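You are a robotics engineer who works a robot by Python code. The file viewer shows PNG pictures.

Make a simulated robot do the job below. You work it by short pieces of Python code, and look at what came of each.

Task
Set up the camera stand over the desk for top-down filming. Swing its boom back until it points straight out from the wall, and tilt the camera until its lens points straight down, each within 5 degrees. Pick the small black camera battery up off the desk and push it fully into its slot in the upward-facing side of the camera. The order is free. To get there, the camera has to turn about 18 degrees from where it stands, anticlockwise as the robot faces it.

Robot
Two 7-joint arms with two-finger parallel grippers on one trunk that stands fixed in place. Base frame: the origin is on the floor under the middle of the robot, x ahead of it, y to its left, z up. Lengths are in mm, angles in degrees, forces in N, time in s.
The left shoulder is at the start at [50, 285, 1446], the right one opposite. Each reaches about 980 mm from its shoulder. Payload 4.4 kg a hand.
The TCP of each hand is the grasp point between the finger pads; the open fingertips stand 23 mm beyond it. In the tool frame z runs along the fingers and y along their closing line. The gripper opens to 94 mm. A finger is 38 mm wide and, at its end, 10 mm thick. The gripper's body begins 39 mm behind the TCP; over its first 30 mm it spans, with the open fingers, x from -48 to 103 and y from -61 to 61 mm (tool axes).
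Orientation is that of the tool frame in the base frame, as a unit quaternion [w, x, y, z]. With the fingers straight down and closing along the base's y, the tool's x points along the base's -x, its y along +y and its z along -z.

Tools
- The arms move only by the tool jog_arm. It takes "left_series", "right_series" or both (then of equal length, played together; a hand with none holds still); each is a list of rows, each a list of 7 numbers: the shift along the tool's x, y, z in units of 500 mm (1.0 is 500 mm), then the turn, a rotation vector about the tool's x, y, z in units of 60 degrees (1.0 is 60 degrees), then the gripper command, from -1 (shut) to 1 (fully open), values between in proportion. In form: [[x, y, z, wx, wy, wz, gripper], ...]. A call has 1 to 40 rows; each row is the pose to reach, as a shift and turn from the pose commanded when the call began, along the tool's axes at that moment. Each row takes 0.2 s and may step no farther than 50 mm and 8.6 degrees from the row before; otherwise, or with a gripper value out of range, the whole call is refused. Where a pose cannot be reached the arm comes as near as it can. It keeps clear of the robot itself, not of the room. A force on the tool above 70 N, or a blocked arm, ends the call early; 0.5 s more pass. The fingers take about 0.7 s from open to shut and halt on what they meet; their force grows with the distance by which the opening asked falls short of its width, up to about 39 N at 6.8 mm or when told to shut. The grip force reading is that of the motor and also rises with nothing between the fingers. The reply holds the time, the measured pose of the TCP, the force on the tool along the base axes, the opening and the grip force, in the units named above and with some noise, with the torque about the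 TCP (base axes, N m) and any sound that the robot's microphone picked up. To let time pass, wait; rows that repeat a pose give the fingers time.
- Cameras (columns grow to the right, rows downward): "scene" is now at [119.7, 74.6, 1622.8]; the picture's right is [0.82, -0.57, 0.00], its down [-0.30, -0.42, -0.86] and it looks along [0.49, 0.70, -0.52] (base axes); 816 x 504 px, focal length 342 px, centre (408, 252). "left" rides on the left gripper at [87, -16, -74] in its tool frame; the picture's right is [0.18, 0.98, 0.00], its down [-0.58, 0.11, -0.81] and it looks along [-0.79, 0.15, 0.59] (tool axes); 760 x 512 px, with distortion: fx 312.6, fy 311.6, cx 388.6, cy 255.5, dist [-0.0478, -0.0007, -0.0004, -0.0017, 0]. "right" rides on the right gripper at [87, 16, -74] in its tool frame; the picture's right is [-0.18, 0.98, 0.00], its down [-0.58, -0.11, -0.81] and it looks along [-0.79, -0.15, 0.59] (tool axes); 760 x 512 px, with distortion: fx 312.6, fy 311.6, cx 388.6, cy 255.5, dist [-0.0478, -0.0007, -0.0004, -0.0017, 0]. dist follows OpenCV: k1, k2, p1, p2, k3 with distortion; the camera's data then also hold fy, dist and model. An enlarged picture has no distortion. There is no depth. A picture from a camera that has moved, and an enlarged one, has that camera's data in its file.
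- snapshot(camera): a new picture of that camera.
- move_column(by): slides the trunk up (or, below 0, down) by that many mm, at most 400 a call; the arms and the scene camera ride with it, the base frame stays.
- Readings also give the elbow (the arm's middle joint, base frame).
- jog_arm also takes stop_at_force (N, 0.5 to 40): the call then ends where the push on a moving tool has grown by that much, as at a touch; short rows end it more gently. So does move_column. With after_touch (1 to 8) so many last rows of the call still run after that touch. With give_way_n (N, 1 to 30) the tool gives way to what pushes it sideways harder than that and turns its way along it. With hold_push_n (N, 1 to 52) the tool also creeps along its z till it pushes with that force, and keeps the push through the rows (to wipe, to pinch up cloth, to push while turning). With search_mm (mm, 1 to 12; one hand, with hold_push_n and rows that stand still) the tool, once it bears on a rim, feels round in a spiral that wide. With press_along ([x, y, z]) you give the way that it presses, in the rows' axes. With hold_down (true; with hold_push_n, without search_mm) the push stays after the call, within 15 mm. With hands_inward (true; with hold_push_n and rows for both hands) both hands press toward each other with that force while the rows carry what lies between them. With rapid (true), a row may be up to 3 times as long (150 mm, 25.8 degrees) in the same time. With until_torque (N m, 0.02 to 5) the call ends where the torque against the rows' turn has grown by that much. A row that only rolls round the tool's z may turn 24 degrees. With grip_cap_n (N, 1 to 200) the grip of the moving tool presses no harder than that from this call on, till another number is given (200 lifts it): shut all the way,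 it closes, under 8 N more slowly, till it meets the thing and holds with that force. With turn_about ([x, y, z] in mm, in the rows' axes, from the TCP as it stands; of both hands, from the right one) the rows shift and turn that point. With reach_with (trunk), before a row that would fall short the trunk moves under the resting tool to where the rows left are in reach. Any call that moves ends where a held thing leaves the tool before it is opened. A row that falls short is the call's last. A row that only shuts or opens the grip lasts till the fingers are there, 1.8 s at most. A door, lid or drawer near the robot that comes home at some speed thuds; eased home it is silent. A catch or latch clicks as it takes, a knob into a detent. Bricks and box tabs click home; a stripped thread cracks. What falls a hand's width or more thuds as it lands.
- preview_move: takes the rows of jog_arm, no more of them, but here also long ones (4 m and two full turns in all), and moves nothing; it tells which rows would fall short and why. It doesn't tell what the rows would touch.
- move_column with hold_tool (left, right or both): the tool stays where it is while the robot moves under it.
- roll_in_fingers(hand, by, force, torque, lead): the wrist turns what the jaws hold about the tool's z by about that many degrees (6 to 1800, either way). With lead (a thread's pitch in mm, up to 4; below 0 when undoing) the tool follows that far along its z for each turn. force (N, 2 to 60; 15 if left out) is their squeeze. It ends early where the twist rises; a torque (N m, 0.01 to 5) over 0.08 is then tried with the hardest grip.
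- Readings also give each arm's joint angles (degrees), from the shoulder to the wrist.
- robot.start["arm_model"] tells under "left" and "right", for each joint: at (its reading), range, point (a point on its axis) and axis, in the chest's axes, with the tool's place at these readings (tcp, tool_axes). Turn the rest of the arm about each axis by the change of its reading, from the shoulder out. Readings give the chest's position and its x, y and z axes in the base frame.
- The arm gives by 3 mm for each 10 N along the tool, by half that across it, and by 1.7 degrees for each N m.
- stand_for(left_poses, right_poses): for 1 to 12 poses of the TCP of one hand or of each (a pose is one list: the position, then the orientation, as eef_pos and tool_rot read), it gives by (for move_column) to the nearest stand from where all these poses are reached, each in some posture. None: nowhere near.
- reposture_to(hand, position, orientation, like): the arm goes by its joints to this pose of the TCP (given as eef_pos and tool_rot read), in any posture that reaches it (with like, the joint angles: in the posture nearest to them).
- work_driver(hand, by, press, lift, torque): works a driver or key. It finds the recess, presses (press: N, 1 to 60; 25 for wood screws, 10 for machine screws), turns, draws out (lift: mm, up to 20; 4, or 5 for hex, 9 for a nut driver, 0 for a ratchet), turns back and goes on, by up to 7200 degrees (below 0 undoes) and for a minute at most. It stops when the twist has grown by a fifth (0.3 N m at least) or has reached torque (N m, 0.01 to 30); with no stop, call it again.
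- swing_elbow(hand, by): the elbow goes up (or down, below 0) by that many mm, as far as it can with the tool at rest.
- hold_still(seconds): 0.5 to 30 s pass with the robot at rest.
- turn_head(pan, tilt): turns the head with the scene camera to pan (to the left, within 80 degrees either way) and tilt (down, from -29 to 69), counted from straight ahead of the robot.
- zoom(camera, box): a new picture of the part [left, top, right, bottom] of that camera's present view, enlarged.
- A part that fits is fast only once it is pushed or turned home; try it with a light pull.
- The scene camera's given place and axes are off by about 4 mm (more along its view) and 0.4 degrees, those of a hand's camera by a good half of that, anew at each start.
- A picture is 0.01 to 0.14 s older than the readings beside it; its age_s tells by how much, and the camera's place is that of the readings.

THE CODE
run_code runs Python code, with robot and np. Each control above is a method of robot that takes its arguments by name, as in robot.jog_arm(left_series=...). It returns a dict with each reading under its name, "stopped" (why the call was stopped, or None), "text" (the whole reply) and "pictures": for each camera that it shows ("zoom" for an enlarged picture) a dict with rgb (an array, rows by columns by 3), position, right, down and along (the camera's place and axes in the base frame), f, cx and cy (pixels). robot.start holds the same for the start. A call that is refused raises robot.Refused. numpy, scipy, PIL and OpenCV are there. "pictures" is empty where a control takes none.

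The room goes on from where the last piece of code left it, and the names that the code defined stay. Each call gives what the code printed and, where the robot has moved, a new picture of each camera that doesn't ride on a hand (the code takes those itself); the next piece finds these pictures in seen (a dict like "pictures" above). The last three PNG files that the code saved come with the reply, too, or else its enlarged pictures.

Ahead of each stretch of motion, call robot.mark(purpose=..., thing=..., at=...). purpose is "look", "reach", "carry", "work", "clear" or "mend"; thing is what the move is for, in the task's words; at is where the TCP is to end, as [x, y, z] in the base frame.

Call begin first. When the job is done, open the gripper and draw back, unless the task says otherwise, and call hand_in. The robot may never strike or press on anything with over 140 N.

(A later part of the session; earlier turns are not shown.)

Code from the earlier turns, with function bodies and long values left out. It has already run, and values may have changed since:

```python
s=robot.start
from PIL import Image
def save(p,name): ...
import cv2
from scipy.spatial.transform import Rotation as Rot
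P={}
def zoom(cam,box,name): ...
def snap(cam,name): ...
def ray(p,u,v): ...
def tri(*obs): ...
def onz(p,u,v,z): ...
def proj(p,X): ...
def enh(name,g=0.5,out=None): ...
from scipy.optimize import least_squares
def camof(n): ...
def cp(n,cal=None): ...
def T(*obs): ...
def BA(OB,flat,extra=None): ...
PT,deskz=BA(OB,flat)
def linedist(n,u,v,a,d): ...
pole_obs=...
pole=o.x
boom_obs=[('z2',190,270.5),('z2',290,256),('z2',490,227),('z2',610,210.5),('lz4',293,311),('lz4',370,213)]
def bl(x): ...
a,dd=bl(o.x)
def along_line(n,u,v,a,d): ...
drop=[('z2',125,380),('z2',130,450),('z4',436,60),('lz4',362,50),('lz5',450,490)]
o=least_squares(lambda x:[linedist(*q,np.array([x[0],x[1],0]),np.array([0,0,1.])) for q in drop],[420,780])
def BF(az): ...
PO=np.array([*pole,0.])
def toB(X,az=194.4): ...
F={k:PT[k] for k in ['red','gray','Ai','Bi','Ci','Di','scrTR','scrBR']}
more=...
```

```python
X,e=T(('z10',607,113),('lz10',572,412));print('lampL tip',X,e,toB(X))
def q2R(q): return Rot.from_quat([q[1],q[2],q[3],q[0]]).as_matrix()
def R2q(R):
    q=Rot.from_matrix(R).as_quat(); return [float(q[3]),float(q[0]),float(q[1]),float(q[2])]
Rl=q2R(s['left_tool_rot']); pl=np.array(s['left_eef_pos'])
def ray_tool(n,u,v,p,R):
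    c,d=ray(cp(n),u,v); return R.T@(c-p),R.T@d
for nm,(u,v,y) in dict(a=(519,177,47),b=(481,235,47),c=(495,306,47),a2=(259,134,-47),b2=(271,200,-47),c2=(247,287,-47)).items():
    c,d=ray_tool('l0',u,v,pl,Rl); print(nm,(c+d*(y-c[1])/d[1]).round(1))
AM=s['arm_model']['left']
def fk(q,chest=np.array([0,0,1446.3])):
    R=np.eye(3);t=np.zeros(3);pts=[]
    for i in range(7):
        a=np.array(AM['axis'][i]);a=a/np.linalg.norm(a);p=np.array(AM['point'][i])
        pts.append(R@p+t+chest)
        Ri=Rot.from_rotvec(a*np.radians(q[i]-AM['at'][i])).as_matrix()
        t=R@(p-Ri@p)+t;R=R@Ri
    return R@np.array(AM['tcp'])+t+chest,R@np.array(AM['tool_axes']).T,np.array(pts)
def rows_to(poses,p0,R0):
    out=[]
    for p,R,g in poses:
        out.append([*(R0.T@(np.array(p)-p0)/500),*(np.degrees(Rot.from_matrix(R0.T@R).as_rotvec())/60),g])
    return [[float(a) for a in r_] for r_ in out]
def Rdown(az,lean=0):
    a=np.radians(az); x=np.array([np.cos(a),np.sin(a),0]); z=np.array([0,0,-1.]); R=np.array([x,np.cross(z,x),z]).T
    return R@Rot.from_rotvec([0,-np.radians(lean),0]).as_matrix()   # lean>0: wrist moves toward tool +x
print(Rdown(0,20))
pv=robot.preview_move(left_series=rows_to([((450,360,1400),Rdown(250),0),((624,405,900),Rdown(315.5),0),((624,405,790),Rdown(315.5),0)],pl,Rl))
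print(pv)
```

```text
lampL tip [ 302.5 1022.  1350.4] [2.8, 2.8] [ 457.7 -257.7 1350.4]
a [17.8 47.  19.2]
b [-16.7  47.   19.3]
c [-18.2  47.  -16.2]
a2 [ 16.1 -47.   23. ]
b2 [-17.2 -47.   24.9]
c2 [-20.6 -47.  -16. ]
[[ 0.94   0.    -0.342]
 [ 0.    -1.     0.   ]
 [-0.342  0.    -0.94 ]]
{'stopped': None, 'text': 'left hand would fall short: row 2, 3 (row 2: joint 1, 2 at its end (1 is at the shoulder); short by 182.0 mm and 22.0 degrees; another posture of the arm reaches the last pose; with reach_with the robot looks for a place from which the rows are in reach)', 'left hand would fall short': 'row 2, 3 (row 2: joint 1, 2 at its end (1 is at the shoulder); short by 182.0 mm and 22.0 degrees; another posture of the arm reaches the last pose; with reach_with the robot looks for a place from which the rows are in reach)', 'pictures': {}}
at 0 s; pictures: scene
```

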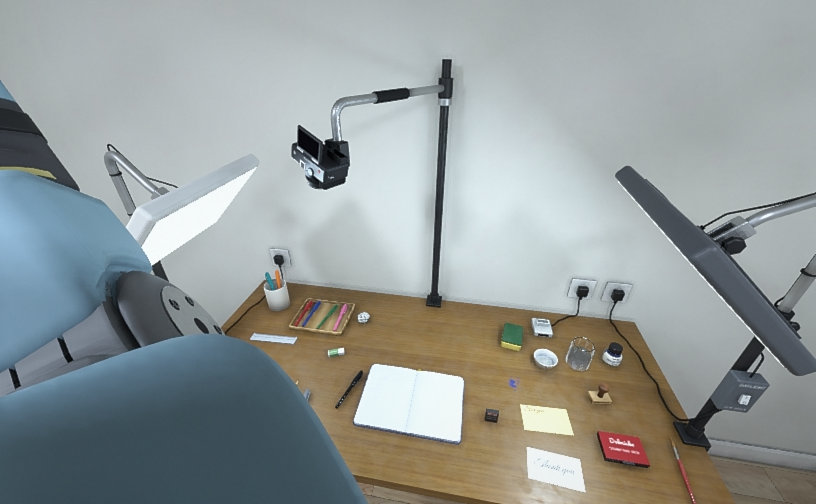

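```python
for nm,(u,v) in dict(nearTop=(272,280),nearTop2=(225,248),farTop=(607,110)).items():
    print(nm,[onz(cp('z10'),u,v,zz).round() for zz in (1340,1360,1380)])
lo,hi=np.array(AM['range']).T
SH=np.array([50,285,1446.3])
def ik(p,R,q0,elbow=None,chest=np.array([0,0,1446.3]),wq=1e-3):
    def res(q):
        pp,RR,pts=fk(q,chest)
        r=list(pp-p)+list(300*Rot.from_matrix(RR@R.T).as_rotvec())+list(wq*(q-q0))
        if elbow is not None: r+=list(0.01*(pts[3]-elbow))
        return r
    o=least_squares(res,np.clip(q0,lo+1e-3,hi-1e-3),bounds=(lo,hi),max_nfev=60)
    pp,RR,pts=fk(o.x,chest)
    return o.x,np.linalg.norm(o.fun[:6]),pts
def scan(p,R,n=60,chest=np.array([0,0,1446.3]),seed=0):
    rng=np.random.default_rng(seed);out=[]
    for i in range(n):
        q,e,pts=ik(np.array(p,float),R,rng.uniform(lo,hi),chest=chest)
        if e<0.5: out.append((q,pts[3]))
    out.sort(key=lambda a:(a[0][1]>90,a[1][2]))
    last=None
    for q,el in out:
        if last is None or np.abs(q-last).max()>15: print('   ',q.round(),'elbow',el.round()); last=q
def fromB(b,az=194.4): return PO+BF(az)@np.array(b,float)
import time;t0=time.time()
print('battery');scan((624,405,790),Rdown(315.5),30)
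print('insert now',fromB((434.3,56,1455)));scan(fromB((434.3,56,1455)),Rdown(284.4,18),30)
print('insert swung',fromB((434.3,56,1455),224.9));scan(fromB((434.3,56,1455),224.9),Rdown(314.9,18),30)
print('handle now',fromB((245,0,1518)));scan(fromB((245,0,1518)),Rdown(194.4,15),30)
print('handle swung');scan(fromB((245,0,1518),224.9),Rdown(224.9,15),30)
print(time.time()-t0)
```

```text
nearTop [array([  54.,  833., 1340.]), array([  59.,  780., 1360.]), array([  63.,  726., 1380.])]
nearTop2 [array([  32.,  906., 1340.]), array([  38.,  847., 1360.]), array([  44.,  789., 1380.])]
farTop [array([ 309., 1067., 1340.]), array([ 295.,  997., 1360.]), array([ 282.,  927., 1380.])]
battery
    [ 33.  -8.  45.  47. 150.  70. -72.] elbow [ 290.  244. 1104.]
    [  31.   24.  -36.   47. -141.   68.  -37.] elbow [ 262.  442. 1119.]
    [ 31.  24. -36.  47.  39. -67. 143.] elbow [ 262.  443. 1120.]
    [  31.   24.  -38.   47. -140.   67.  -36.] elbow [ 263.  445. 1121.]
    [ 34.  27. -49.  47.  48. -64. 147.] elbow [ 274.  463. 1138.]
    [  44.   32.  -76.   47. -112.   56.  -26.] elbow [ 309.  488. 1184.]
    [ 51. -14.  95.  47. 111.  55. -86.] elbow [ 371.  203. 1187.]
    [ 59. -12. 116.  47. -86. -47.  91.] elbow [ 402.  216. 1227.]
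    [  67.   -5.  141.   47. -112.  -36.   94.] elbow [ 431.  258. 1270.]
    [ 68.  -4. 146.  47.  62.  34. -85.] elbow [ 434.  268. 1277.]
    [  67.   24. -141.   47.  -57.   33.  -30.] elbow [ 402.  447. 1282.]
insert now [ 403.219  723.95  1455.   ]
    [ 93.  -0.  70. 100. -98. -91.   3.] elbow [ 469.  302. 1474.]
    [ 113.   -4.   89.  100.   64.   71. -171.] elbow [ 436.  276. 1612.]
    [ 124.   -3.  100.  100. -128.  -61.   16.] elbow [ 399.  282. 1680.]
    [ 133.   -1.  108.  100.   40.   54. -156.] elbow [ 360.  298. 1730.]
    [ 152.    9.  126.  100.    5.   45. -129.] elbow [ 255.  365. 1804.]
    [165.  20. 138. 100. 154. -49.  74.] elbow [ 167.  441. 1819.]
    [  54.   95.  -34.  100.   78. -115.  105.] elbow [  40.  704. 1475.]
    [  51.   95.  -32.  100. -101.  115.  -75.] elbow [  39.  704. 1477.]
    [  33.  101.  -19.  100.   84. -108.  106.] elbow [  26.  699. 1518.]
    [ 27. 105. -17. 100. -92. 104. -74.] elbow [  20.  692. 1548.]
    [  2. 138. -27. 100. 118. -69.  98.] elbow [  55.  574. 1751.]
    [  2. 139. -28. 100. -60.  67. -82.] elbow [  59.  569. 1756.]
insert swung [ 541.845  539.97  1455.   ]
    [  80.  -15.   53.   93.   82.  115. -126.] elbow [ 456.  195. 1385.]
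    [  82.  -16.   57.   93. -100. -112.   55.] elbow [ 456.  183. 1404.]
    [  94.  -21.   72.   93.   69.  100. -122.] elbow [ 447.  149. 1479.]
    [  94.  -21.   72.   93. -111. -100.   58.] elbow [ 447.  149. 1479.]
    [ 124.   65. -113.   93.  -82.  115.  -21.] elbow [ 213.  659. 1548.]
    [ 132.   64. -123.   93.  101. -111.  158.] elbow [ 207.  654. 1573.]
    [ 113.  -23.   98.   93.   52.   83. -113.] elbow [ 414.  139. 1599.]
    [ 141.   60. -137.   93.  -74.  105.  -23.] elbow [ 201.  641. 1610.]
    [ 121.  -21.  108.   93. -135.  -78.   72.] elbow [ 396.  149. 1643.]
    [ 129.  -18.  119.   93.   35.   72. -101.] elbow [ 371.  171. 1692.]
    [140. -10. 135.  93.  18.  66. -88.] elbow [ 330.  225. 1754.]
    [ -56.  115.   67.   93.   98. -115.  159.] elbow [ 213.  659. 1548.]
    [-40. 119.  45.  93. -75. 106. -23.] elbow [ 202.  644. 1604.]
    [-25. 137.  12.  93. -56.  87. -32.] elbow [ 198.  566. 1721.]
    [-24. 141.   8.  93. 127. -84. 146.] elbow [ 200.  548. 1737.]
handle now [ 572.645  825.268 1518.   ]
    [  81.   61.  -23.   53. -134.  115.  167.] elbow [ 261.  648. 1431.]
    [  81.   61.  -24.   53.   47. -115.  -12.] elbow [ 259.  650. 1433.]
    [  83.   63.  -31.   53. -128.  113.  170.] elbow [ 248.  656. 1441.]
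    [105.  21.  73.  53.  99. 100. 121.] elbow [ 422.  450. 1551.]
    [ 125.   20.  106.   53. -120.  -81.  -55.] elbow [ 371.  448. 1663.]
    [134.  24. 122.  53.  38.  73. 132.] elbow [ 326.  472. 1702.]
    [146.  34. 147.  53.   3.  68. 147.] elbow [ 253.  532. 1720.]
    [ -66.  109.   92.   53.   82. -100.   -5.] elbow [ 194.  674. 1511.]
    [-34. 116.  33.  53. 111. -85.  -6.] elbow [ 172.  657. 1599.]
    [-30. 120.  21.  53. -61.  81. 172.] elbow [ 172.  647. 1622.]
    [-29. 120.  20.  53. 120. -81.  -8.] elbow [ 173.  645. 1625.]
    [-27. 130.  -3.  53. 143. -73. -16.] elbow [ 190.  607. 1678.]
    [-28. 134. -11.  53. -28.  71. 161.] elbow [ 201.  590. 1693.]
handle swung
    [  85.   58.  -41.   63.   52. -115.   34.] elbow [ 286.  633. 1441.]
    [  92.   61.  -56.   63. -118.  111. -143.] elbow [ 267.  645. 1466.]
    [101.   5.  71.  63.  94.  97. 157.] elbow [ 458.  340. 1533.]
    [ 118.   64.  -99.   63.  -97.   99. -139.] elbow [ 231.  653. 1539.]
    [ 143.   55. -147.   63.  109.  -83.   39.] elbow [ 213.  624. 1634.]
    [117.   3.  98.  63.  67.  80. 160.] elbow [ 423.  330. 1634.]
    [ 127.    6.  114.   63. -131.  -71.  -15.] elbow [ 388.  349. 1689.]
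    [134.  10. 127.  63.  33.  66. 172.] elbow [ 355.  375. 1721.]
    [ 134.   11.  128.   63. -148.  -66.   -7.] elbow [ 353.  378. 1723.]
    [ -66.  116.   87.   63.   80. -100.   40.] elbow [ 235.  653. 1528.]
    [ -41.  122.   41.   63.  -77.   86. -140.] elbow [ 214.  634. 1614.]
    [-39. 123.  38.  63. 106. -85.  40.] elbow [ 213.  630. 1623.]
    [ -31.  147.  -11.   63.  -27.   65. -157.] elbow [ 248.  517. 1736.]
22.147315740585327
at 0 s; pictures: none, as the robot has not moved
```

```python
acc=[]
for i in range(6):
    p=robot.zoom(camera='left',box=[574,138,612,166])['pictures']['zoom']; acc.append(p['rgb'].astype(float))
p['rgb']=np.mean(acc,0);P['lz12']=p
a=p['rgb'];Image.fromarray(np.clip(a*3.5,0,255).astype('uint8')).save('lz12.png')
acc=[]
for i in range(6):
    p=robot.zoom(camera='scene',box=[322,143,352,165])['pictures']['zoom']; acc.append(p['rgb'].astype(float))
p['rgb']=np.mean(acc,0);P['z11']=p
a=p['rgb'];Image.fromarray(np.clip(a*3.5,0,255).astype('uint8')).save('z11.png')
zoom('scene',[520,312,565,342],'z12')
```

```text
at 0 s; pictures: lz12.png, z11.png, z12.png
```

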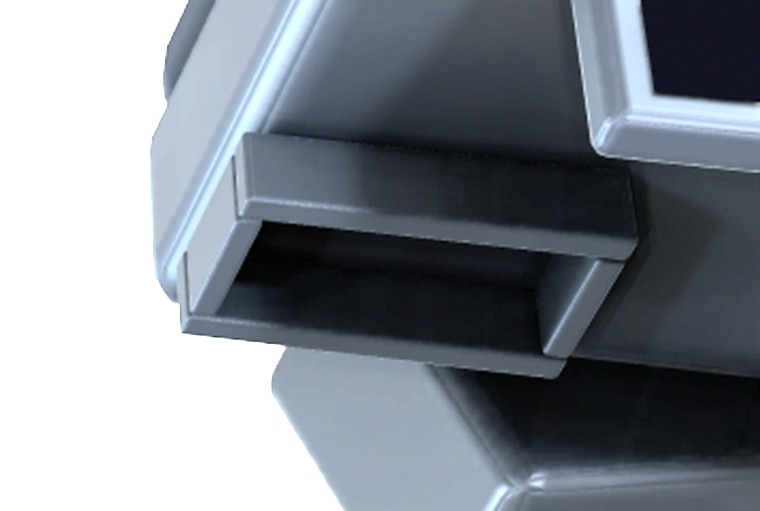

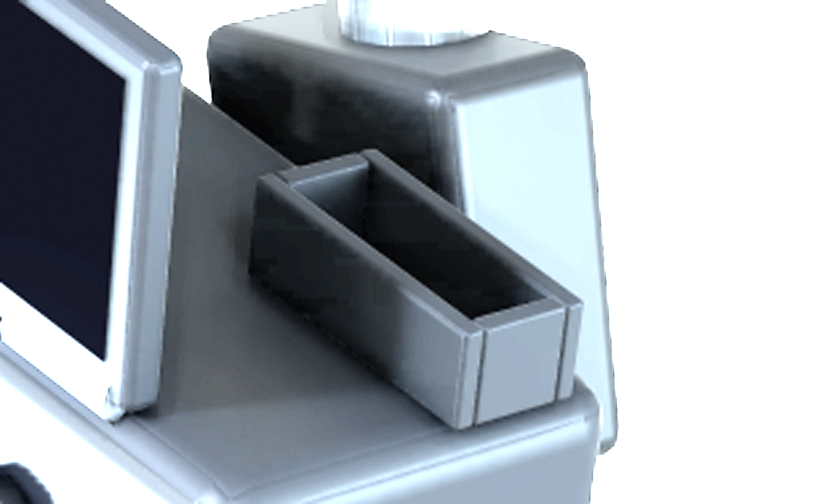

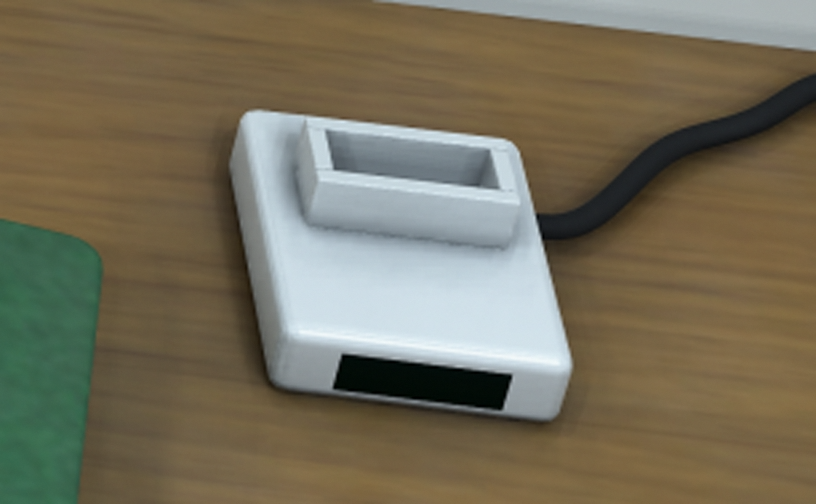

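```python
# analytic IK by swivel angle (spherical shoulder and wrist)
p_,R_,pts0=fk(np.zeros(7)); print(p_,R_,pts0)
ax0=[]
def axes_at(q):
    R=np.eye(3);out=[]
    for i in range(7):
        a=np.array(AM['axis'][i]);a=a/np.linalg.norm(a);out.append(R@a)
        R=R@Rot.from_rotvec(a*np.radians(q[i]-AM['at'][i])).as_matrix()
    return np.array(out)
print(axes_at(np.zeros(7)))
print('bolt',[toB(onz(cp('z4'),588,272,zz)) for zz in (1405,1413,1420)])
for nm,(u,v) in dict(cardNL=(594,396),cardNR=(452,381),cardFR=(434,411),cardFL=(576,424),cardNRbase=(452,360)).items():
    c,d=ray(cp('lz6'),u,v); cb=BF(194.4).T@(c-PO)-[0,3.5,1413]; db=BF(194.4).T@d
    Rc=Rot.from_rotvec([np.radians(-18),0,0]).as_matrix(); cc=Rc.T@cb; dc=Rc.T@db
    print(nm,[(cc+dc*(w-cc[2])/dc[2]).round(1) for w in (18,24,26,28)])
for nm,(u,v) in dict(bodyFL=(696,213),bodyBL=(540,432),scrBaseL=(611,222)).items():
    c,d=ray(cp('lz6'),u,v); cb=BF(194.4).T@(c-PO)-[0,3.5,1413]; db=BF(194.4).T@d
    cc=Rc.T@cb; dc=Rc.T@db
    print(nm,[(cc+dc*(w-cc[2])/dc[2]).round(1) for w in (15,18)])
```

```text
[ 49.955 284.967 464.403] [[-1. -0. -0.]
 [-0.  1. -0.]
 [ 0. -0. -1.]] [[  50.     209.4   1446.3  ]
 [  50.     285.    1446.3  ]
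 [  49.996  284.965 1320.331]
 [  70.029  285.044 1026.336]
 [  50.006  285.016  898.405]
 [  49.962  284.982  626.403]
 [  49.966  284.979  571.403]]
[[ 0. -1.  0.]
 [ 1.  0.  0.]
 [ 0. -0.  1.]
 [ 0. -1.  0.]
 [-0.  0.  1.]
 [ 0. -1.  0.]
 [ 0.  0.  1.]]
bolt [array([ 356.3,  -10.3, 1405. ]), array([ 375.1,   12.6, 1413. ]), array([ 391.6,   32.6, 1420. ])]
cardNL [array([433.3, -60.3,  18. ]), array([437.1, -57.2,  24. ]), array([438.3, -56.2,  26. ]), array([439.6, -55.2,  28. ])]
cardNR [array([432.8, -28.7,  18. ]), array([436.6, -26. ,  24. ]), array([437.9, -25.1,  26. ]), array([439.1, -24.2,  28. ])]
cardFR [array([423.7, -29.3,  18. ]), array([427.6, -26.6,  24. ]), array([428.9, -25.7,  26. ]), array([430.2, -24.8,  28. ])]
cardFL [array([424.9, -61. ,  18. ]), array([428.7, -57.9,  24. ]), array([430. , -56.9,  26. ]), array([431.3, -55.9,  28. ])]
cardNRbase [array([438.7, -25.7,  18. ]), array([442.4, -23. ,  24. ]), array([443.6, -22.1,  26. ]), array([444.8, -21.2,  28. ])]
bodyFL [array([481.2, -54.5,  15. ]), array([482.8, -53. ,  18. ])]
bodyBL [array([419.4, -56.3,  15. ]), array([421.4, -54.8,  18. ])]
scrBaseL [array([477.1, -39.5,  15. ]), array([478.7, -38.1,  18. ])]
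at 0 s; pictures: none, as the robot has not moved
```

```python
def Rx(a): return Rot.from_rotvec([a,0,0]).as_matrix()
def Ry(a): return Rot.from_rotvec([0,a,0]).as_matrix()
def Rz(a): return Rot.from_rotvec([0,0,a]).as_matrix()
R00=np.diag([-1.,1,-1])
def fk2(q,dz=0):
    q=np.radians(q); S=SH+[0,0,dz]
    R3=Ry(-q[0])@Rx(q[1])@Rz(q[2]); E=S+R3@[20,0,-420]; R4=R3@Ry(-q[3]); W=E+R4@[-20,0,-400]
    R7=R4@Rz(q[4])@Ry(-q[5])@Rz(q[6]); return W+R7@[0,0,-162],R7@R00,E,W
print(fk2(AM['at'])[0],fk(AM['at'])[0])
from scipy.optimize import brentq
def aik(p,R,dz=0,step=5):
    S=SH+[0,0,dz]; W=np.array(p)-162*R[:,2]; v=W-S; L=np.linalg.norm(v)
    f=lambda a: np.array([20,0,-420])+Ry(-a)@[-20,0,-400]
    try: a4=brentq(lambda a: np.linalg.norm(f(a))-L,np.radians(6),np.radians(144))
    except: return []
    u=f(a4)/L; n=v/L; R0=Rot.align_vectors([n],[u])[0].as_matrix(); out=[]
    for ph in np.radians(np.arange(0,360,step)):
        R3=Rot.from_rotvec(n*ph).as_matrix()@R0
        a,b,c=Rot.from_matrix(R3).as_euler('YXZ',degrees=True)
        Rw=(R3@Ry(-a4)).T@R@R00.T
        d,e,g=Rot.from_matrix(Rw).as_euler('ZYZ',degrees=True)
        for sh in ((-a,b,c),(-a+180,180-b,c+180)):
            for wr in ((d,-e,g),(d+180,e,g+180)):
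                q=np.array([*sh,np.degrees(a4),*wr]); q=(q+180)%360-180
                if np.all(q>=lo) and np.all(q<=hi): out.append(q)
    return out
def show(p,R,dz=0,step=15,A=True):
    Q=aik(p,R,dz,step); Q.sort(key=lambda q:(q[1]>90,q[5]>0,q[2]))
    for q in Q:
        if A and q[1]>90: continue
        print('  ',q.round(),'E',fk2(q,dz)[2].round(),'margin',np.min(np.r_[q-lo,hi-q]).round())
import warnings; warnings.filterwarnings('ignore')
print('hover');show((624,405,900),Rdown(315.5),step=25)
print('insert');show(fromB((434.3,56,1455)),Rdown(284.4,18))
print('insert lean 30');show(fromB((434.3,56,1455)),Rdown(284.4,30))
print('push');show(fromB((457,-45,1465)),Rdown(194.4,0))
```

```text
[ 247.971  354.384 1792.677] [ 247.9  354.4 1792.7]
hover
   [  80.   35. -136.   68.  104.  -39.  165.] E [ 394.  515. 1371.] margin 7.0
   [  65.   42. -106.   68.   83.  -53.  167.] E [ 342.  553. 1305.] margin 5.0
   [ 47.  42. -73.  68.  65. -67. 162.] E [ 290.  552. 1228.] margin 10.0
   [ 32.  35. -42.  68.  47. -79. 154.] E [ 250.  513. 1155.] margin 18.0
   [ 24.  23. -18.  68.  28. -87. 142.] E [ 227.  443. 1099.] margin 28.0
   [ 22.   9.   4.  68.   7. -92. 129.] E [ 227.  354. 1071.] margin 23.0
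   [ 23.   4.  12.  68.  -1. -92. 123.] E [ 233.  318. 1069.] margin 23.0
   [ 28.  -9.  33.  68. -22. -89. 109.] E [ 263.  232. 1088.] margin 14.0
   [ 38. -18.  57.  68. -41. -81.  97.] E [ 309.  169. 1136.] margin 5.0
   [ 67. -22. 109.  68. -78. -57.  82.] E [ 412.  147. 1283.] margin 1.0
   [ 79. -15. 134.  68. -98. -43.  81.] E [ 450.  193. 1354.] margin 8.0
   [  80.   35. -136.   68.  -76.   39.  -15.] E [ 394.  515. 1371.] margin 11.0
   [  65.   42. -106.   68.  -97.   53.  -13.] E [ 342.  553. 1305.] margin 41.0
   [  47.   42.  -73.   68. -115.   67.  -18.] E [ 290.  552. 1228.] margin 48.0
   [  32.   35.  -42.   68. -133.   79.  -26.] E [ 250.  513. 1155.] margin 31.0
   [  24.   23.  -18.   68. -152.   87.  -38.] E [ 227.  443. 1099.] margin 12.0
   [ 28.  -9.  33.  68. 158.  89. -71.] E [ 263.  232. 1088.] margin 6.0
   [ 38. -18.  57.  68. 139.  81. -83.] E [ 309.  169. 1136.] margin 5.0
   [ 67. -22. 109.  68. 102.  57. -98.] E [ 412.  147. 1283.] margin 1.0
   [ 79. -15. 134.  68.  82.  43. -99.] E [ 450.  193. 1354.] margin 8.0
insert
   [  82.    5.   60.  100.  -88. -104.    2.] E [ 465.  337. 1401.] margin 11.0
   [ 92.  -0.  69. 100. -97. -92.   3.] E [ 469.  303. 1471.] margin 23.0
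   [ 103.   -3.   80.  100. -107.  -80.    5.] E [ 458.  282. 1546.] margin 20.0
   [ 114.   -4.   90.  100. -117.  -70.   10.] E [ 433.  275. 1620.] margin 19.0
   [ 126.   -3.  101.  100. -130.  -60.   17.] E [ 394.  283. 1688.] margin 20.0
   [ 136.    0.  111.  100. -145.  -52.   28.] E [ 345.  305. 1745.] margin 19.0
   [ 146.    5.  121.  100. -164.  -47.   42.] E [ 289.  340. 1788.] margin 0.0
   [164.  19. 137. 100. 156. -48.  73.] E [ 172.  437. 1819.] margin 6.0
   [ 114.   -4.   90.  100.   63.   70. -170.] E [ 433.  275. 1620.] margin 2.0
   [ 126.   -3.  101.  100.   50.   60. -163.] E [ 394.  283. 1688.] margin 9.0
   [ 136.    0.  111.  100.   35.   52. -152.] E [ 345.  305. 1745.] margin 20.0
   [ 146.    5.  121.  100.   16.   47. -138.] E [ 289.  340. 1788.] margin 24.0
   [ 156.   12.  130.  100.   -4.   45. -122.] E [ 230.  385. 1813.] margin 14.0
   [ 164.   19.  137.  100.  -24.   48. -107.] E [ 172.  437. 1819.] margin 6.0
insert lean 30
   [  64.   14.   44.  103.  -71. -114.    7.] E [ 418.  400. 1279.] margin 1.0
   [  72.    6.   52.  103.  -81. -102.    4.] E [ 450.  346. 1331.] margin 13.0
   [ 82.  -0.  61. 103. -90. -90.   3.] E [ 467.  301. 1395.] margin 23.0
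   [ 92.  -5.  71. 103. -99. -78.   4.] E [ 470.  268. 1469.] margin 18.0
   [ 103.   -8.   82.  103. -109.  -66.    7.] E [ 457.  249. 1546.] margin 15.0
   [ 115.   -8.   93.  103. -121.  -56.   13.] E [ 430.  246. 1622.] margin 15.0
   [ 126.   -6.  104.  103. -136.  -46.   23.] E [ 390.  258. 1692.] margin 17.0
   [ 137.   -2.  115.  103. -156.  -39.   37.] E [ 341.  285. 1750.] margin 8.0
   [156.  10. 133. 103. 156. -39.  76.] E [ 227.  375. 1817.] margin 8.0
   [164.  19. 141. 103. 136. -46.  90.] E [ 170.  432. 1821.] margin 6.0
   [ 115.   -8.   93.  103.   59.   56. -167.] E [ 430.  246. 1622.] margin 5.0
   [ 126.   -6.  104.  103.   44.   46. -157.] E [ 390.  258. 1692.] margin 15.0
   [ 137.   -2.  115.  103.   24.   39. -143.] E [ 341.  285. 1750.] margin 21.0
   [ 147.    3.  124.  103.    0.   37. -123.] E [ 286.  325. 1792.] margin 23.0
   [ 156.   10.  133.  103.  -24.   39. -104.] E [ 227.  375. 1817.] margin 14.0
   [164.  19. 141. 103. -44.  46. -90.] E [ 170.  432. 1821.] margin 6.0
push
   [  98.   19.   71.   83.  -96. -107.  -90.] E [ 435.  442. 1509.] margin 8.0
   [ 108.   17.   79.   83. -107.  -97.  -88.] E [ 425.  425. 1574.] margin 18.0
   [ 118.   16.   88.   83. -118.  -87.  -85.] E [ 401.  418. 1636.] margin 28.0
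   [ 128.   16.   97.   83. -129.  -79.  -79.] E [ 363.  421. 1692.] margin 35.0
   [ 138.   18.  105.   83. -142.  -72.  -71.] E [ 315.  433. 1737.] margin 22.0
   [ 148.   21.  113.   83. -157.  -67.  -62.] E [ 260.  454. 1769.] margin 7.0
   [ 98.  19.  71.  83.  84. 107.  90.] E [ 435.  442. 1509.] margin 8.0
   [108.  17.  79.  83.  73.  97.  92.] E [ 425.  425. 1574.] margin 18.0
   [118.  16.  88.  83.  62.  87.  95.] E [ 401.  418. 1636.] margin 28.0
   [128.  16.  97.  83.  51.  79. 101.] E [ 363.  421. 1692.] margin 36.0
   [138.  18. 105.  83.  38.  72. 109.] E [ 315.  433. 1737.] margin 32.0
   [148.  21. 113.  83.  23.  67. 118.] E [ 260.  454. 1769.] margin 22.0
   [158.  26. 121.  83.   8.  64. 129.] E [ 201.  483. 1785.] margin 12.0
   [167.  31. 128.  83.  -8.  64. 140.] E [ 143.  516. 1785.] margin 3.0
at 0 s; pictures: none, as the robot has not moved
```

```python
print('lampR corners',[onz(cp('s0'),u,v,1380).round() for u,v in ((625,168),(812,368))])
def segd(a,b,c,d):
    ts=np.linspace(0,1,25)[:,None]; A=a+(b-a)*ts; B=c+(d-c)*ts
    return np.min(np.linalg.norm(A[:,None]-B[None],axis=2))
OBS={'lampL':(np.array([56,806,1350.]),np.array([302,1022,1350.])),'cam':(fromB((450,0,1360)),fromB((450,0,1470))),'boom':(fromB((392,0,1518)),fromB((0,0,1518))),'lampR':(np.array([878,389,1400.]),np.array([620,130,1400.])),'rhand':(np.array([431,26,1670.]),np.array([431,26,1850.]))}
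def clear(q,dz=0):
    p,R,E,W=fk2(q,dz); S=SH+[0,0,dz]
    return {k:round(min(segd(S,E,*o),segd(E,W,*o),segd(W,p+23*R[:,2],*o))) for k,o in OBS.items()}
q0=np.array(AM['at'])
for q1 in ([28,-9,33,68,-22,-89,109],[23,4,12,68,-1,-92,123],[38,-18,57,68,139,81,-83]):
    q1=np.array(q1,float); a=fk2(q0)[0]; b=fk2(q1)[0]; print(q1)
    for t in np.linspace(0,1,9):
        q=q0+(q1-q0)*t; p,R,E,W=fk2(q); print('  ',p.round(),'dev',round(segd(p,p,a,b)),'z',R[:,2].round(1),'E',E.round(),clear(q))
for dz in (-300,-400,-500):
    print('B pick dz',dz)
    for q in aik((624,405,785),Rdown(315.5),dz,10):
        if q[1]>90: print('  ',q.round(),fk2(q,dz)[2].round(),clear(q,dz))
```

```text
lampR corners [array([ 963.,  421., 1380.]), array([ 527.,   38., 1380.])]
[ 28.  -9.  33.  68. -22. -89. 109.]
   [ 248.  354. 1793.] dev 0 z [ 0. -0. -1.] E [ -57.  534. 1768.] {'lampL': 476, 'cam': 531, 'boom': 534, 'lampR': 570, 'rhand': 376}
   [ 312.  411. 1817.] dev 89 z [ 0.4 -0.6 -0.7] E [ -25.  630. 1675.] {'lampL': 375, 'cam': 462, 'boom': 481, 'lampR': 567, 'rhand': 388}
   [ 368.  509. 1851.] dev 204 z [ 0.6 -0.8 -0.1] E [  21.  689. 1559.] {'lampL': 242, 'cam': 346, 'boom': 366, 'lampR': 593, 'rhand': 467}
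   [ 420.  658. 1837.] dev 349 z [ 0.6 -0.5  0.5] E [  75.  705. 1433.] {'lampL': 133, 'cam': 221, 'boom': 238, 'lampR': 593, 'rhand': 512}
   [ 479.  814. 1725.] dev 490 z [0.6 0.1 0.8] E [ 131.  675. 1311.] {'lampL': 154, 'cam': 83, 'boom': 95, 'lampR': 593, 'rhand': 512}
   [ 547.  903. 1510.] dev 557 z [0.6 0.6 0.5] E [ 184.  603. 1206.] {'lampL': 252, 'cam': 24, 'boom': 64, 'lampR': 586, 'rhand': 512}
   [ 610.  860. 1245.] dev 492 z [ 0.5  0.8 -0.2] E [ 226.  497. 1129.] {'lampL': 359, 'cam': 170, 'boom': 259, 'lampR': 508, 'rhand': 512}
   [ 641.  675. 1015.] dev 289 z [ 0.4  0.5 -0.8] E [ 253.  368. 1088.] {'lampL': 495, 'cam': 353, 'boom': 444, 'lampR': 437, 'rhand': 512}
   [620. 399. 893.] dev 0 z [-0. -0. -1.] E [ 260.  230. 1086.] {'lampL': 530, 'cam': 536, 'boom': 628, 'lampR': 393, 'rhand': 511}
[ 23.   4.  12.  68.  -1. -92. 123.]
   [ 248.  354. 1793.] dev 0 z [ 0. -0. -1.] E [ -57.  534. 1768.] {'lampL': 476, 'cam': 531, 'boom': 534, 'lampR': 570, 'rhand': 376}
   [ 322.  408. 1809.] dev 93 z [ 0.3 -0.6 -0.7] E [ -25.  624. 1684.] {'lampL': 385, 'cam': 464, 'boom': 480, 'lampR': 555, 'rhand': 383}
   [ 393.  500. 1833.] dev 209 z [ 0.6 -0.8 -0.1] E [  16.  682. 1580.] {'lampL': 264, 'cam': 347, 'boom': 359, 'lampR': 587, 'rhand': 456}
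   [ 464.  637. 1810.] dev 347 z [ 0.7 -0.6  0.4] E [  63.  705. 1464.] {'lampL': 152, 'cam': 216, 'boom': 223, 'lampR': 593, 'rhand': 512}
   [ 538.  779. 1696.] dev 474 z [ 0.8 -0.   0.6] E [ 111.  689. 1347.] {'lampL': 129, 'cam': 71, 'boom': 68, 'lampR': 593, 'rhand': 512}
   [ 608.  855. 1488.] dev 525 z [0.8 0.5 0.4] E [ 156.  636. 1241.] {'lampL': 223, 'cam': 43, 'boom': 35, 'lampR': 543, 'rhand': 512}
   [ 655.  814. 1236.] dev 454 z [ 0.7  0.7 -0.2] E [ 193.  551. 1154.] {'lampL': 347, 'cam': 178, 'boom': 268, 'lampR': 476, 'rhand': 512}
   [ 662.  648. 1016.] dev 262 z [ 0.4  0.4 -0.8] E [ 219.  442. 1095.] {'lampL': 451, 'cam': 348, 'boom': 447, 'lampR': 421, 'rhand': 512}
   [620. 405. 896.] dev 0 z [-0. -0. -1.] E [ 232.  318. 1069.] {'lampL': 514, 'cam': 510, 'boom': 618, 'lampR': 393, 'rhand': 512}
[ 38. -18.  57.  68. 139.  81. -83.]
   [ 248.  354. 1793.] dev 0 z [ 0. -0. -1.] E [ -57.  534. 1768.] {'lampL': 476, 'cam': 531, 'boom': 534, 'lampR': 570, 'rhand': 376}
   [ 212.  401. 1818.] dev 65 z [-0.1 -0.6 -0.8] E [ -28.  634. 1667.] {'lampL': 368, 'cam': 464, 'boom': 488, 'lampR': 593, 'rhand': 424}
   [ 167.  499. 1836.] dev 171 z [-0.3 -0.9 -0.3] E [  21.  693. 1544.] {'lampL': 228, 'cam': 355, 'boom': 384, 'lampR': 593, 'rhand': 512}
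   [ 139.  647. 1799.] dev 313 z [-0.7 -0.7  0.2] E [  84.  703. 1415.] {'lampL': 125, 'cam': 244, 'boom': 275, 'lampR': 593, 'rhand': 512}
   [ 157.  804. 1675.] dev 463 z [-0.9 -0.2  0.3] E [ 154.  663. 1294.] {'lampL': 167, 'cam': 126, 'boom': 158, 'lampR': 592, 'rhand': 512}
   [ 237.  899. 1467.] dev 545 z [-0.9  0.4  0.1] E [ 221.  578. 1197.] {'lampL': 124, 'cam': 25, 'boom': 99, 'lampR': 573, 'rhand': 512}
   [ 367.  873. 1221.] dev 498 z [-0.7  0.6 -0.4] E [ 274.  457. 1135.] {'lampL': 191, 'cam': 125, 'boom': 242, 'lampR': 525, 'rhand': 512}
   [ 511.  700. 1008.] dev 304 z [-0.3  0.5 -0.8] E [ 306.  316. 1114.] {'lampL': 508, 'cam': 328, 'boom': 426, 'lampR': 457, 'rhand': 511}
   [620. 408. 894.] dev 0 z [-0. -0. -1.] E [ 308.  171. 1134.] {'lampL': 530, 'cam': 534, 'boom': 621, 'lampR': 377, 'rhand': 493}
B pick dz -300
B pick dz -400
   [-65. 134.  39.  93. 108. -57. 169.] [ 330.  578. 1157.] {'lampL': 402, 'cam': 286, 'boom': 430, 'lampR': 485, 'rhand': 738}
   [-65. 134.  39.  93. -72.  57. -11.] [ 330.  578. 1157.] {'lampL': 402, 'cam': 286, 'boom': 430, 'lampR': 485, 'rhand': 738}
   [-60. 140.  28.  93. 117. -51. 166.] [ 343.  548. 1194.] {'lampL': 414, 'cam': 282, 'boom': 413, 'lampR': 471, 'rhand': 705}
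   [-60. 140.  28.  93. -63.  51. -14.] [ 343.  548. 1194.] {'lampL': 414, 'cam': 282, 'boom': 413, 'lampR': 471, 'rhand': 705}
   [-57. 146.  19.  93. 127. -44. 160.] [ 356.  512. 1225.] {'lampL': 437, 'cam': 296, 'boom': 410, 'lampR': 451, 'rhand': 663}
   [-57. 146.  19.  93. -53.  44. -20.] [ 356.  512. 1225.] {'lampL': 437, 'cam': 296, 'boom': 410, 'lampR': 451, 'rhand': 663}
B pick dz -500
   [-61. 129.  49.  94. 107. -72. 170.] [ 297.  603. 1067.] {'lampL': 421, 'cam': 348, 'boom': 505, 'lampR': 492, 'rhand': 818}
   [-61. 129.  49.  94. -73.  72. -10.] [ 297.  603. 1067.] {'lampL': 421, 'cam': 348, 'boom': 505, 'lampR': 492, 'rhand': 818}
   [-54. 134.  37.  94. 115. -65. 167.] [ 302.  579. 1111.] {'lampL': 410, 'cam': 325, 'boom': 476, 'lampR': 491, 'rhand': 789}
   [-54. 134.  37.  94. -65.  65. -13.] [ 302.  579. 1111.] {'lampL': 410, 'cam': 325, 'boom': 476, 'lampR': 491, 'rhand': 789}
   [-49. 140.  26.  94. 123. -58. 163.] [ 309.  547. 1149.] {'lampL': 413, 'cam': 317, 'boom': 457, 'lampR': 486, 'rhand': 747}
   [-49. 140.  26.  94. -57.  58. -17.] [ 309.  547. 1149.] {'lampL': 413, 'cam': 317, 'boom': 457, 'lampR': 486, 'rhand': 747}
   [-46. 147.  17.  94. 133. -52. 157.] [ 317.  510. 1181.] {'lampL': 429, 'cam': 324, 'boom': 452, 'lampR': 473, 'rhand': 697}
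   [-46. 147.  17.  94. -47.  52. -23.] [ 317.  510. 1181.] {'lampL': 429, 'cam': 324, 'boom': 452, 'lampR': 473, 'rhand': 697}
at 0 s; pictures: none, as the robot has not moved
```

```python
zoom('scene',[590,150,816,400],'z13')
zoom('right',[395,125,545,295],'rz3')
zoom('left',[240,170,380,300],'lz13')
```

```text
at 0 s; pictures: z13.png, rz3.png, lz13.png
```

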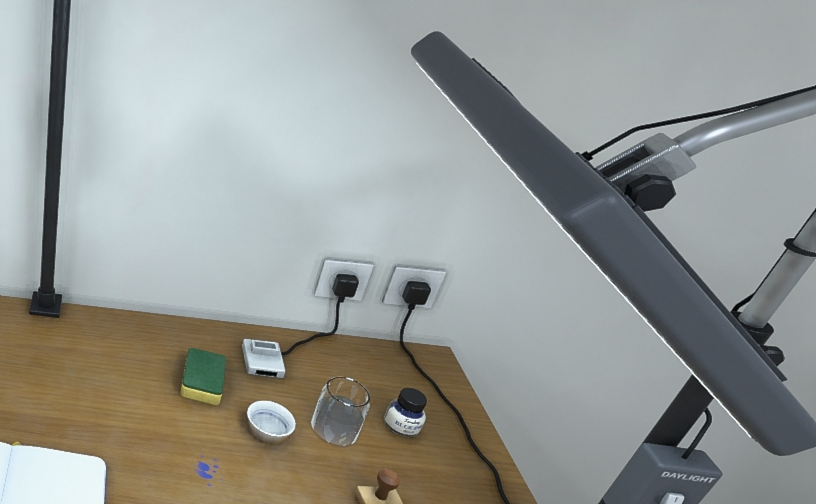

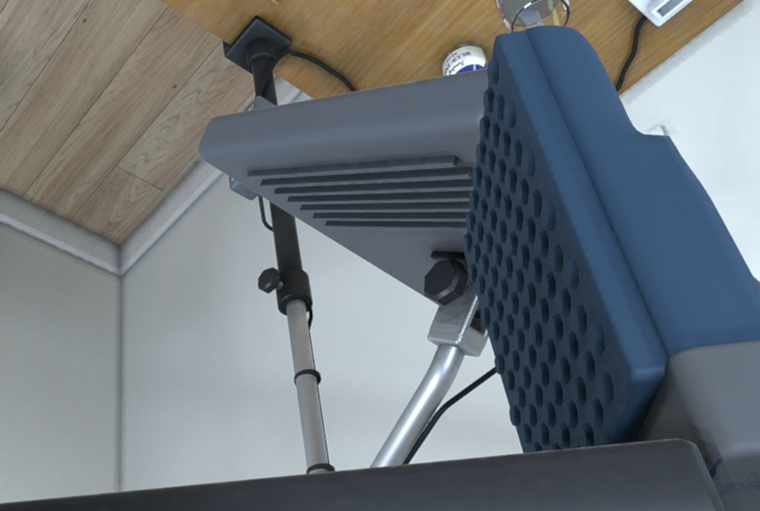

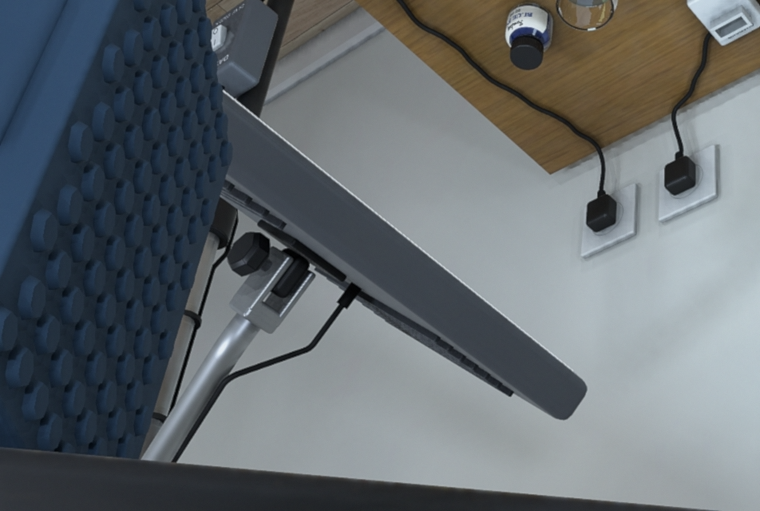

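```python
print('far top',T(('z13',413,51),('lz13',587,386)))
print('near bottom',T(('z13',772,453),('rz3',211,121)))
print('knob',T(('z13',653,193),('rz3',444,282),('lz13',248,254)))
print('near top',[ (onz(cp('z13'),562,224,zz).round(),proj(cp('lz13'),onz(cp('z13'),562,224,zz)).round(),proj(cp('rz3'),onz(cp('z13'),562,224,zz)).round()) for zz in (1370,1390,1410)])
print(robot.stand_for(left_poses=[[624,405,785,*R2q(Rdown(315.5))]]))
for zz in (1700,1500,1400,1300,1250,1200):
    pv=robot.preview_move(left_series=rows_to([((450,390,1700),Rdown(250),0),((624,405,zz),Rdown(315.5),0)],pl,Rl)); print(zz,pv['text'])
```

```text
far top (array([ 881.7,  400.3, 1384.2]), [0.5, 0.5])
near bottom (array([ 764.9,   24.1, 1214.2]), [2.3, 2.3])
knob (array([ 824.7,  164.4, 1343.5]), [0.6, 1.1, 0.8])
near top [(array([ 658.,  176., 1370.]), array([226.,  99.]), array([507.,  96.])), (array([ 615.,  168., 1390.]), array([191.,  62.]), array([512.,  48.])), (array([ 573.,  160., 1410.]), array([149.,  20.]), array([519., -12.]))]
{'stopped': None, 'text': 'by: -200.0', 'by': -200.0, 'pictures': {}}
1700 every row is in reach
1500 every row is in reach
1400 every row is in reach
1300 every row is in reach
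1250 every row is in reach
1200 every row is in reach
at 0 s; pictures: scene
```

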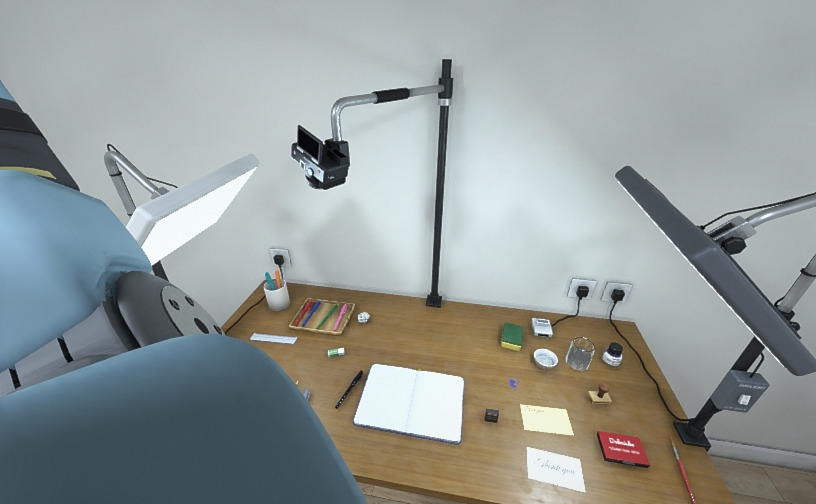

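```python
for nm,(u,v) in dict(a=(182,281),b=(585,317)).items():
    c,d=ray_tool('l0',u,v,pl,Rl); X=c+d*(-39-c[2])/d[2]; print(nm,X.round(1))
for nm,(u,v) in dict(a=(142,376),b=(621,398)).items():
    c,d=ray_tool('l0',u,v,pl,Rl); print(nm,(c+d*(X[0]-c[0])/d[0]).round(1))
from scipy.interpolate import PchipInterpolator, CubicSpline
from scipy.spatial.transform import RotationSpline, Slerp
ST={'r':s}
def cur():
    r=ST['r']; return np.array(r['left_eef_pos'],float),q2R(r['left_tool_rot'])
def g_of(mm): return float(np.clip(mm/47-1,-1,1))
def plan(wps,g0,vmax=42,wmax=7.5,start=None,ramp=3):
    p0,R0=start or cur()
    Ps=np.array([p0]+[np.array(w[0],float) for w in wps]); Rs=Rot.from_matrix([R0]+[w[1] for w in wps]); G=[g0]+[w[2] for w in wps]
    seg=[max(np.linalg.norm(Ps[i+1]-Ps[i])/vmax,np.degrees((Rs[i].inv()*Rs[i+1]).magnitude())/wmax,1e-3) for i in range(len(wps))]
    tk=np.r_[0,np.cumsum(seg)]
    fp=PchipInterpolator(tk,Ps); sl=Slerp(tk,Rs)
    tt=np.linspace(0,tk[-1],600); pp=fp(tt); rr=sl(tt)
    ds=np.maximum(np.linalg.norm(np.diff(pp,axis=0),axis=1)/vmax,np.degrees((rr[:-1].inv()*rr[1:]).magnitude())/wmax)+1e-9
    S=np.r_[0,np.cumsum(ds)]
    n=1
    while True:
        v=np.array([min(1,(i+.7)/ramp,(n-i-.3)/ramp) for i in range(n)])
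        if v.sum()>=S[-1]: break
        n+=1
    si=np.cumsum(v)/v.sum()*S[-1]; ti=np.clip(np.interp(si,S,tt),0,tk[-1])
    return [(fp(t),sl(t).as_matrix(),float(np.interp(t,tk,G))) for t in ti]
KEYS=['stopped','time_s','left_eef_pos','left_tool_rot','left_wrist_force','left_torque','left_finger_gap','left_gripper_force','left_joint angles','left_elbow','chest position']
def rep(r):
    ST['r']=r; print(r['text'])
def go(poses,base=None,**kw):
    p0,R0=base or cur()
    r=robot.jog_arm(left_series=rows_to(poses,p0,R0),**kw); rep(r); return r
def prev(poses,base=None):
    p0,R0=base or cur(); print(len(poses),robot.preview_move(left_series=rows_to(poses,p0,R0))['text'])
path1=plan([((440,390,1660),Rdown(240),0.6),((545,410,1420),Rdown(295),0.2),((600,410,1285),Rdown(315.5),g_of(46))],1.0)
prev(path1)
prev(path1+[((624,405,1240),Rdown(315.5),0),((624,405,1180),Rdown(315.5),0)])
for lean in (0,10):
    print('lean',lean)
    for q in aik(fromB((434.3,56,1455)),Rdown(284.4,18+lean),0,10):
        if q[1]>90 and q[5]>0: print('  ',q.round(),fk2(q)[2].round())
```

```text
a [ 21.7 -47.1 -39. ]
b [ 21.   48.2 -39. ]
a [ 21.  -47.4 -58.3]
b [ 21.   49.8 -58.8]
22 every row is in reach
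24 every row is in reach
lean 0
   [ 41.  97. -24. 100. -99. 112. -75.] [  33.  703. 1493.]
   [ 28. 104. -17. 100. -93. 104. -74.] [  21.  693. 1543.]
   [ 21. 112. -17. 100. -87.  97. -74.] [  16.  678. 1593.]
   [ 15. 119. -19. 100. -80.  89. -75.] [  17.  657. 1640.]
   [ 10. 126. -21. 100. -74.  81. -76.] [  25.  630. 1685.]
   [  6. 133. -24. 100. -67.  74. -79.] [  40.  600. 1725.]
   [  1. 139. -28. 100. -60.  67. -83.] [  61.  566. 1759.]
   [ -3. 146. -32. 100. -51.  60. -88.] [  87.  530. 1786.]
lean 10
   [  26.  102.  -15.  103. -103.  109.  -73.] [  30.  696. 1532.]
   [ 19. 110. -14. 103. -97. 101. -71.] [  23.  682. 1583.]
   [ 14. 117. -16. 103. -91.  93. -71.] [  23.  661. 1632.]
   [ 10. 124. -19. 103. -85.  85. -71.] [  30.  635. 1679.]
   [  5. 132. -22. 103. -79.  77. -72.] [  44.  604. 1720.]
   [  1. 139. -25. 103. -72.  69. -74.] [  63.  569. 1756.]
   [ -4. 145. -29. 103. -65.  62. -78.] [  88.  531. 1785.]
at 0 s; pictures: scene
```

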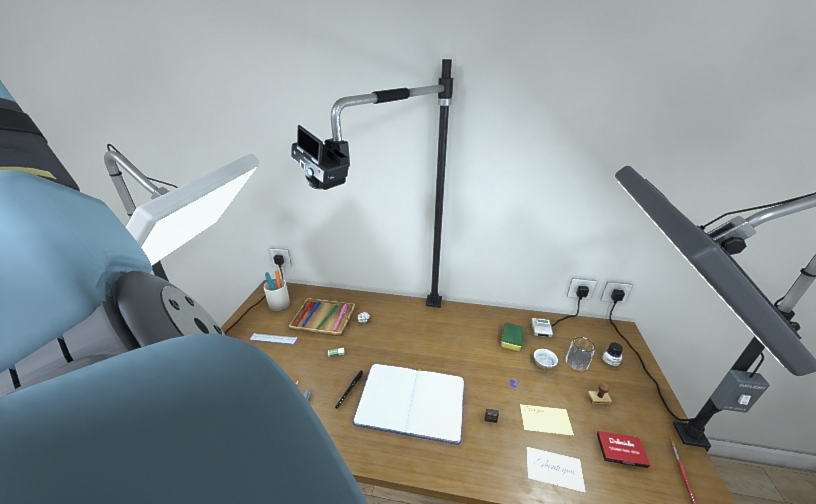

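```python
robot.mark(purpose='reach',thing='camera battery',at=[624,405,786])
r=go(path1)
snap('left','l1')
```

```text
time_s: 5.2
left_eef_pos: [602.9, 412.3, 1285.4]
left_tool_rot: [-0.001, 0.926, -0.379, -0.001]
left_wrist_force: [0.5, 0.0, -0.1]
left_torque: [-0.02, 0.0, 0.0]
left_finger_gap: 46.2
left_gripper_force: 0.1
left_joint angles: [-46.2, 138.2, 24.3, 98.4, -58.5, 57.6, -16.0]
left_elbow: [291.0, 557.0, 1654.7]
right_eef_pos: [430.9, 26.1, 1688.6]
right_tool_rot: [0.001, 0.0, 1.0, 0.0]
right_wrist_force: [0.6, -0.7, 0.4]
right_torque: [0.0, 0.01, -0.01]
right_finger_gap: 94.0
right_gripper_force: 0.1
right_joint angles: [128.0, 10.7, -78.4, 83.8, -52.6, 109.4, -96.2]
right_elbow: [376.6, -343.0, 1707.7]
left joints allow a turn about the tool's z of: [160.0, -190.0]
trunk travel left (down, up): [-525.0, 38.0]
chest position: [0.1, 0.5, 1446.7]
chest axes: [[1.0, 0.0, -0.0001], [0.0, 1.0, -0.0001], [0.0001, 0.0001, 1.0]]
head pan, tilt: [54.9, 31.2]
at 5 s; pictures: scene, l1.png
```

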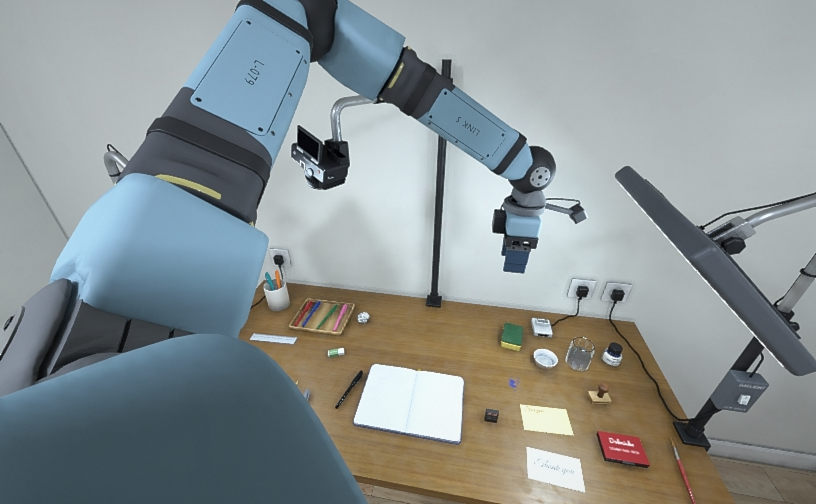

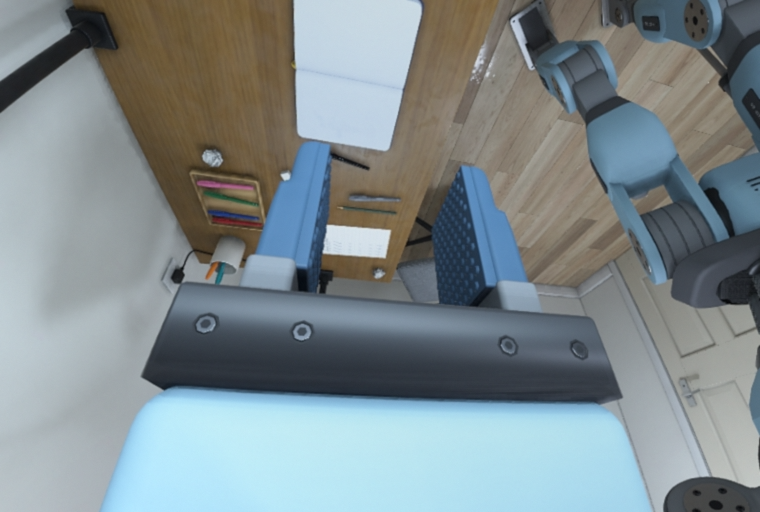

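```python
zoom('scene',[470,140,610,285],'z14')
p,R=cur()
for nm,(u,v) in dict(e1=(362,479),e2=(490,503)).items(): print(nm,onz(cp('s0'),u,v,741).round())
for nm,(u,v) in dict(fr=(237,108),f2=(345,10)).items(): print(nm,onz(cp('l0'),u,v,741).round())
im=np.asarray(P['z14']['rgb']).astype('uint8').copy()
for x in range(-60,121,20):
    for z_ in range(-160,41,20):
        u,v=proj(cp('z14'),p+R@[x,0,z_]); cv2.circle(im,(int(u),int(v)),3 if (x==0 or z_==0) else 2,(255,0,0) if (x==0 or z_==0) else (255,255,0),-1)
Image.fromarray(im).save('z14.png')
```

```text
e1 [264. 475. 741.]
e2 [477. 267. 741.]
fr [ 855. -108.  741.]
f2 [476. 267. 741.]
at 5 s; pictures: z14.png
```

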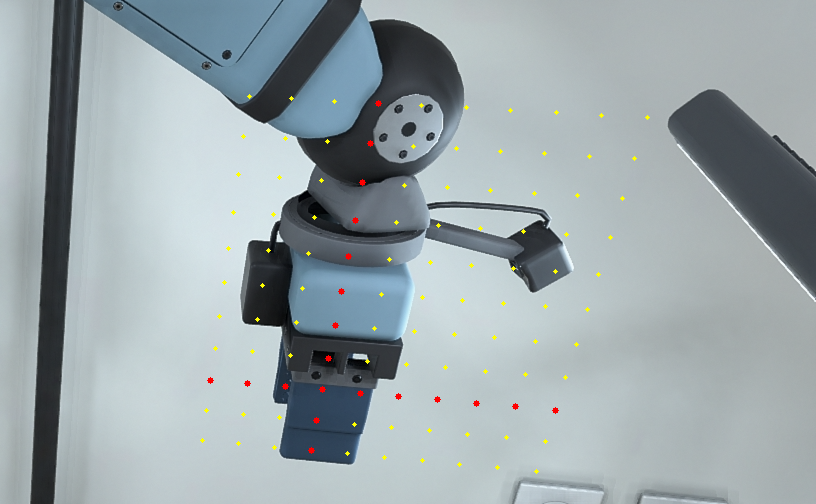

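```python
robot.mark(purpose='reach',thing='camera battery',at=[624,405,786])
r=robot.move_column(by=-400); rep(r)
snap('left','l2');snap('scene','s2')
print(proj(cp('l2'),[624,405,781]),proj(cp('s2'),[624,405,781]))
```

```text
time_s: 10.8
left_eef_pos: [600.9, 410.9, 887.1]
left_tool_rot: [-0.001, 0.926, -0.379, -0.001]
left_wrist_force: [0.7, 0.2, 0.6]
left_torque: [-0.02, 0.0, -0.01]
left_finger_gap: 46.2
left_gripper_force: 0.1
left_joint angles: [-46.2, 137.9, 24.9, 98.4, -58.8, 58.2, -15.8]
left_elbow: [289.8, 560.7, 1251.1]
right_eef_pos: [432.0, 24.8, 1289.9]
right_tool_rot: [0.001, 0.0, 1.0, 0.0]
right_wrist_force: [-0.4, 0.3, 0.5]
right_torque: [0.0, -0.01, 0.0]
right_finger_gap: 94.0
right_gripper_force: 0.1
right_joint angles: [128.1, 10.7, -78.3, 83.5, -52.6, 109.6, -96.4]
right_elbow: [374.3, -341.8, 1306.6]
trunk travel left (down, up): [-125.0, 438.0]
chest position: [-0.7, -0.6, 1044.5]
chest axes: [[1.0, 0.0, 0.0001], [0.0, 1.0, 0.0], [-0.0001, 0.0, 1.0]]
head pan, tilt: [54.9, 31.2]
[373.345  51.391] [516.986 293.29 ]
at 11 s; pictures: scene, l2.png, s2.png
```

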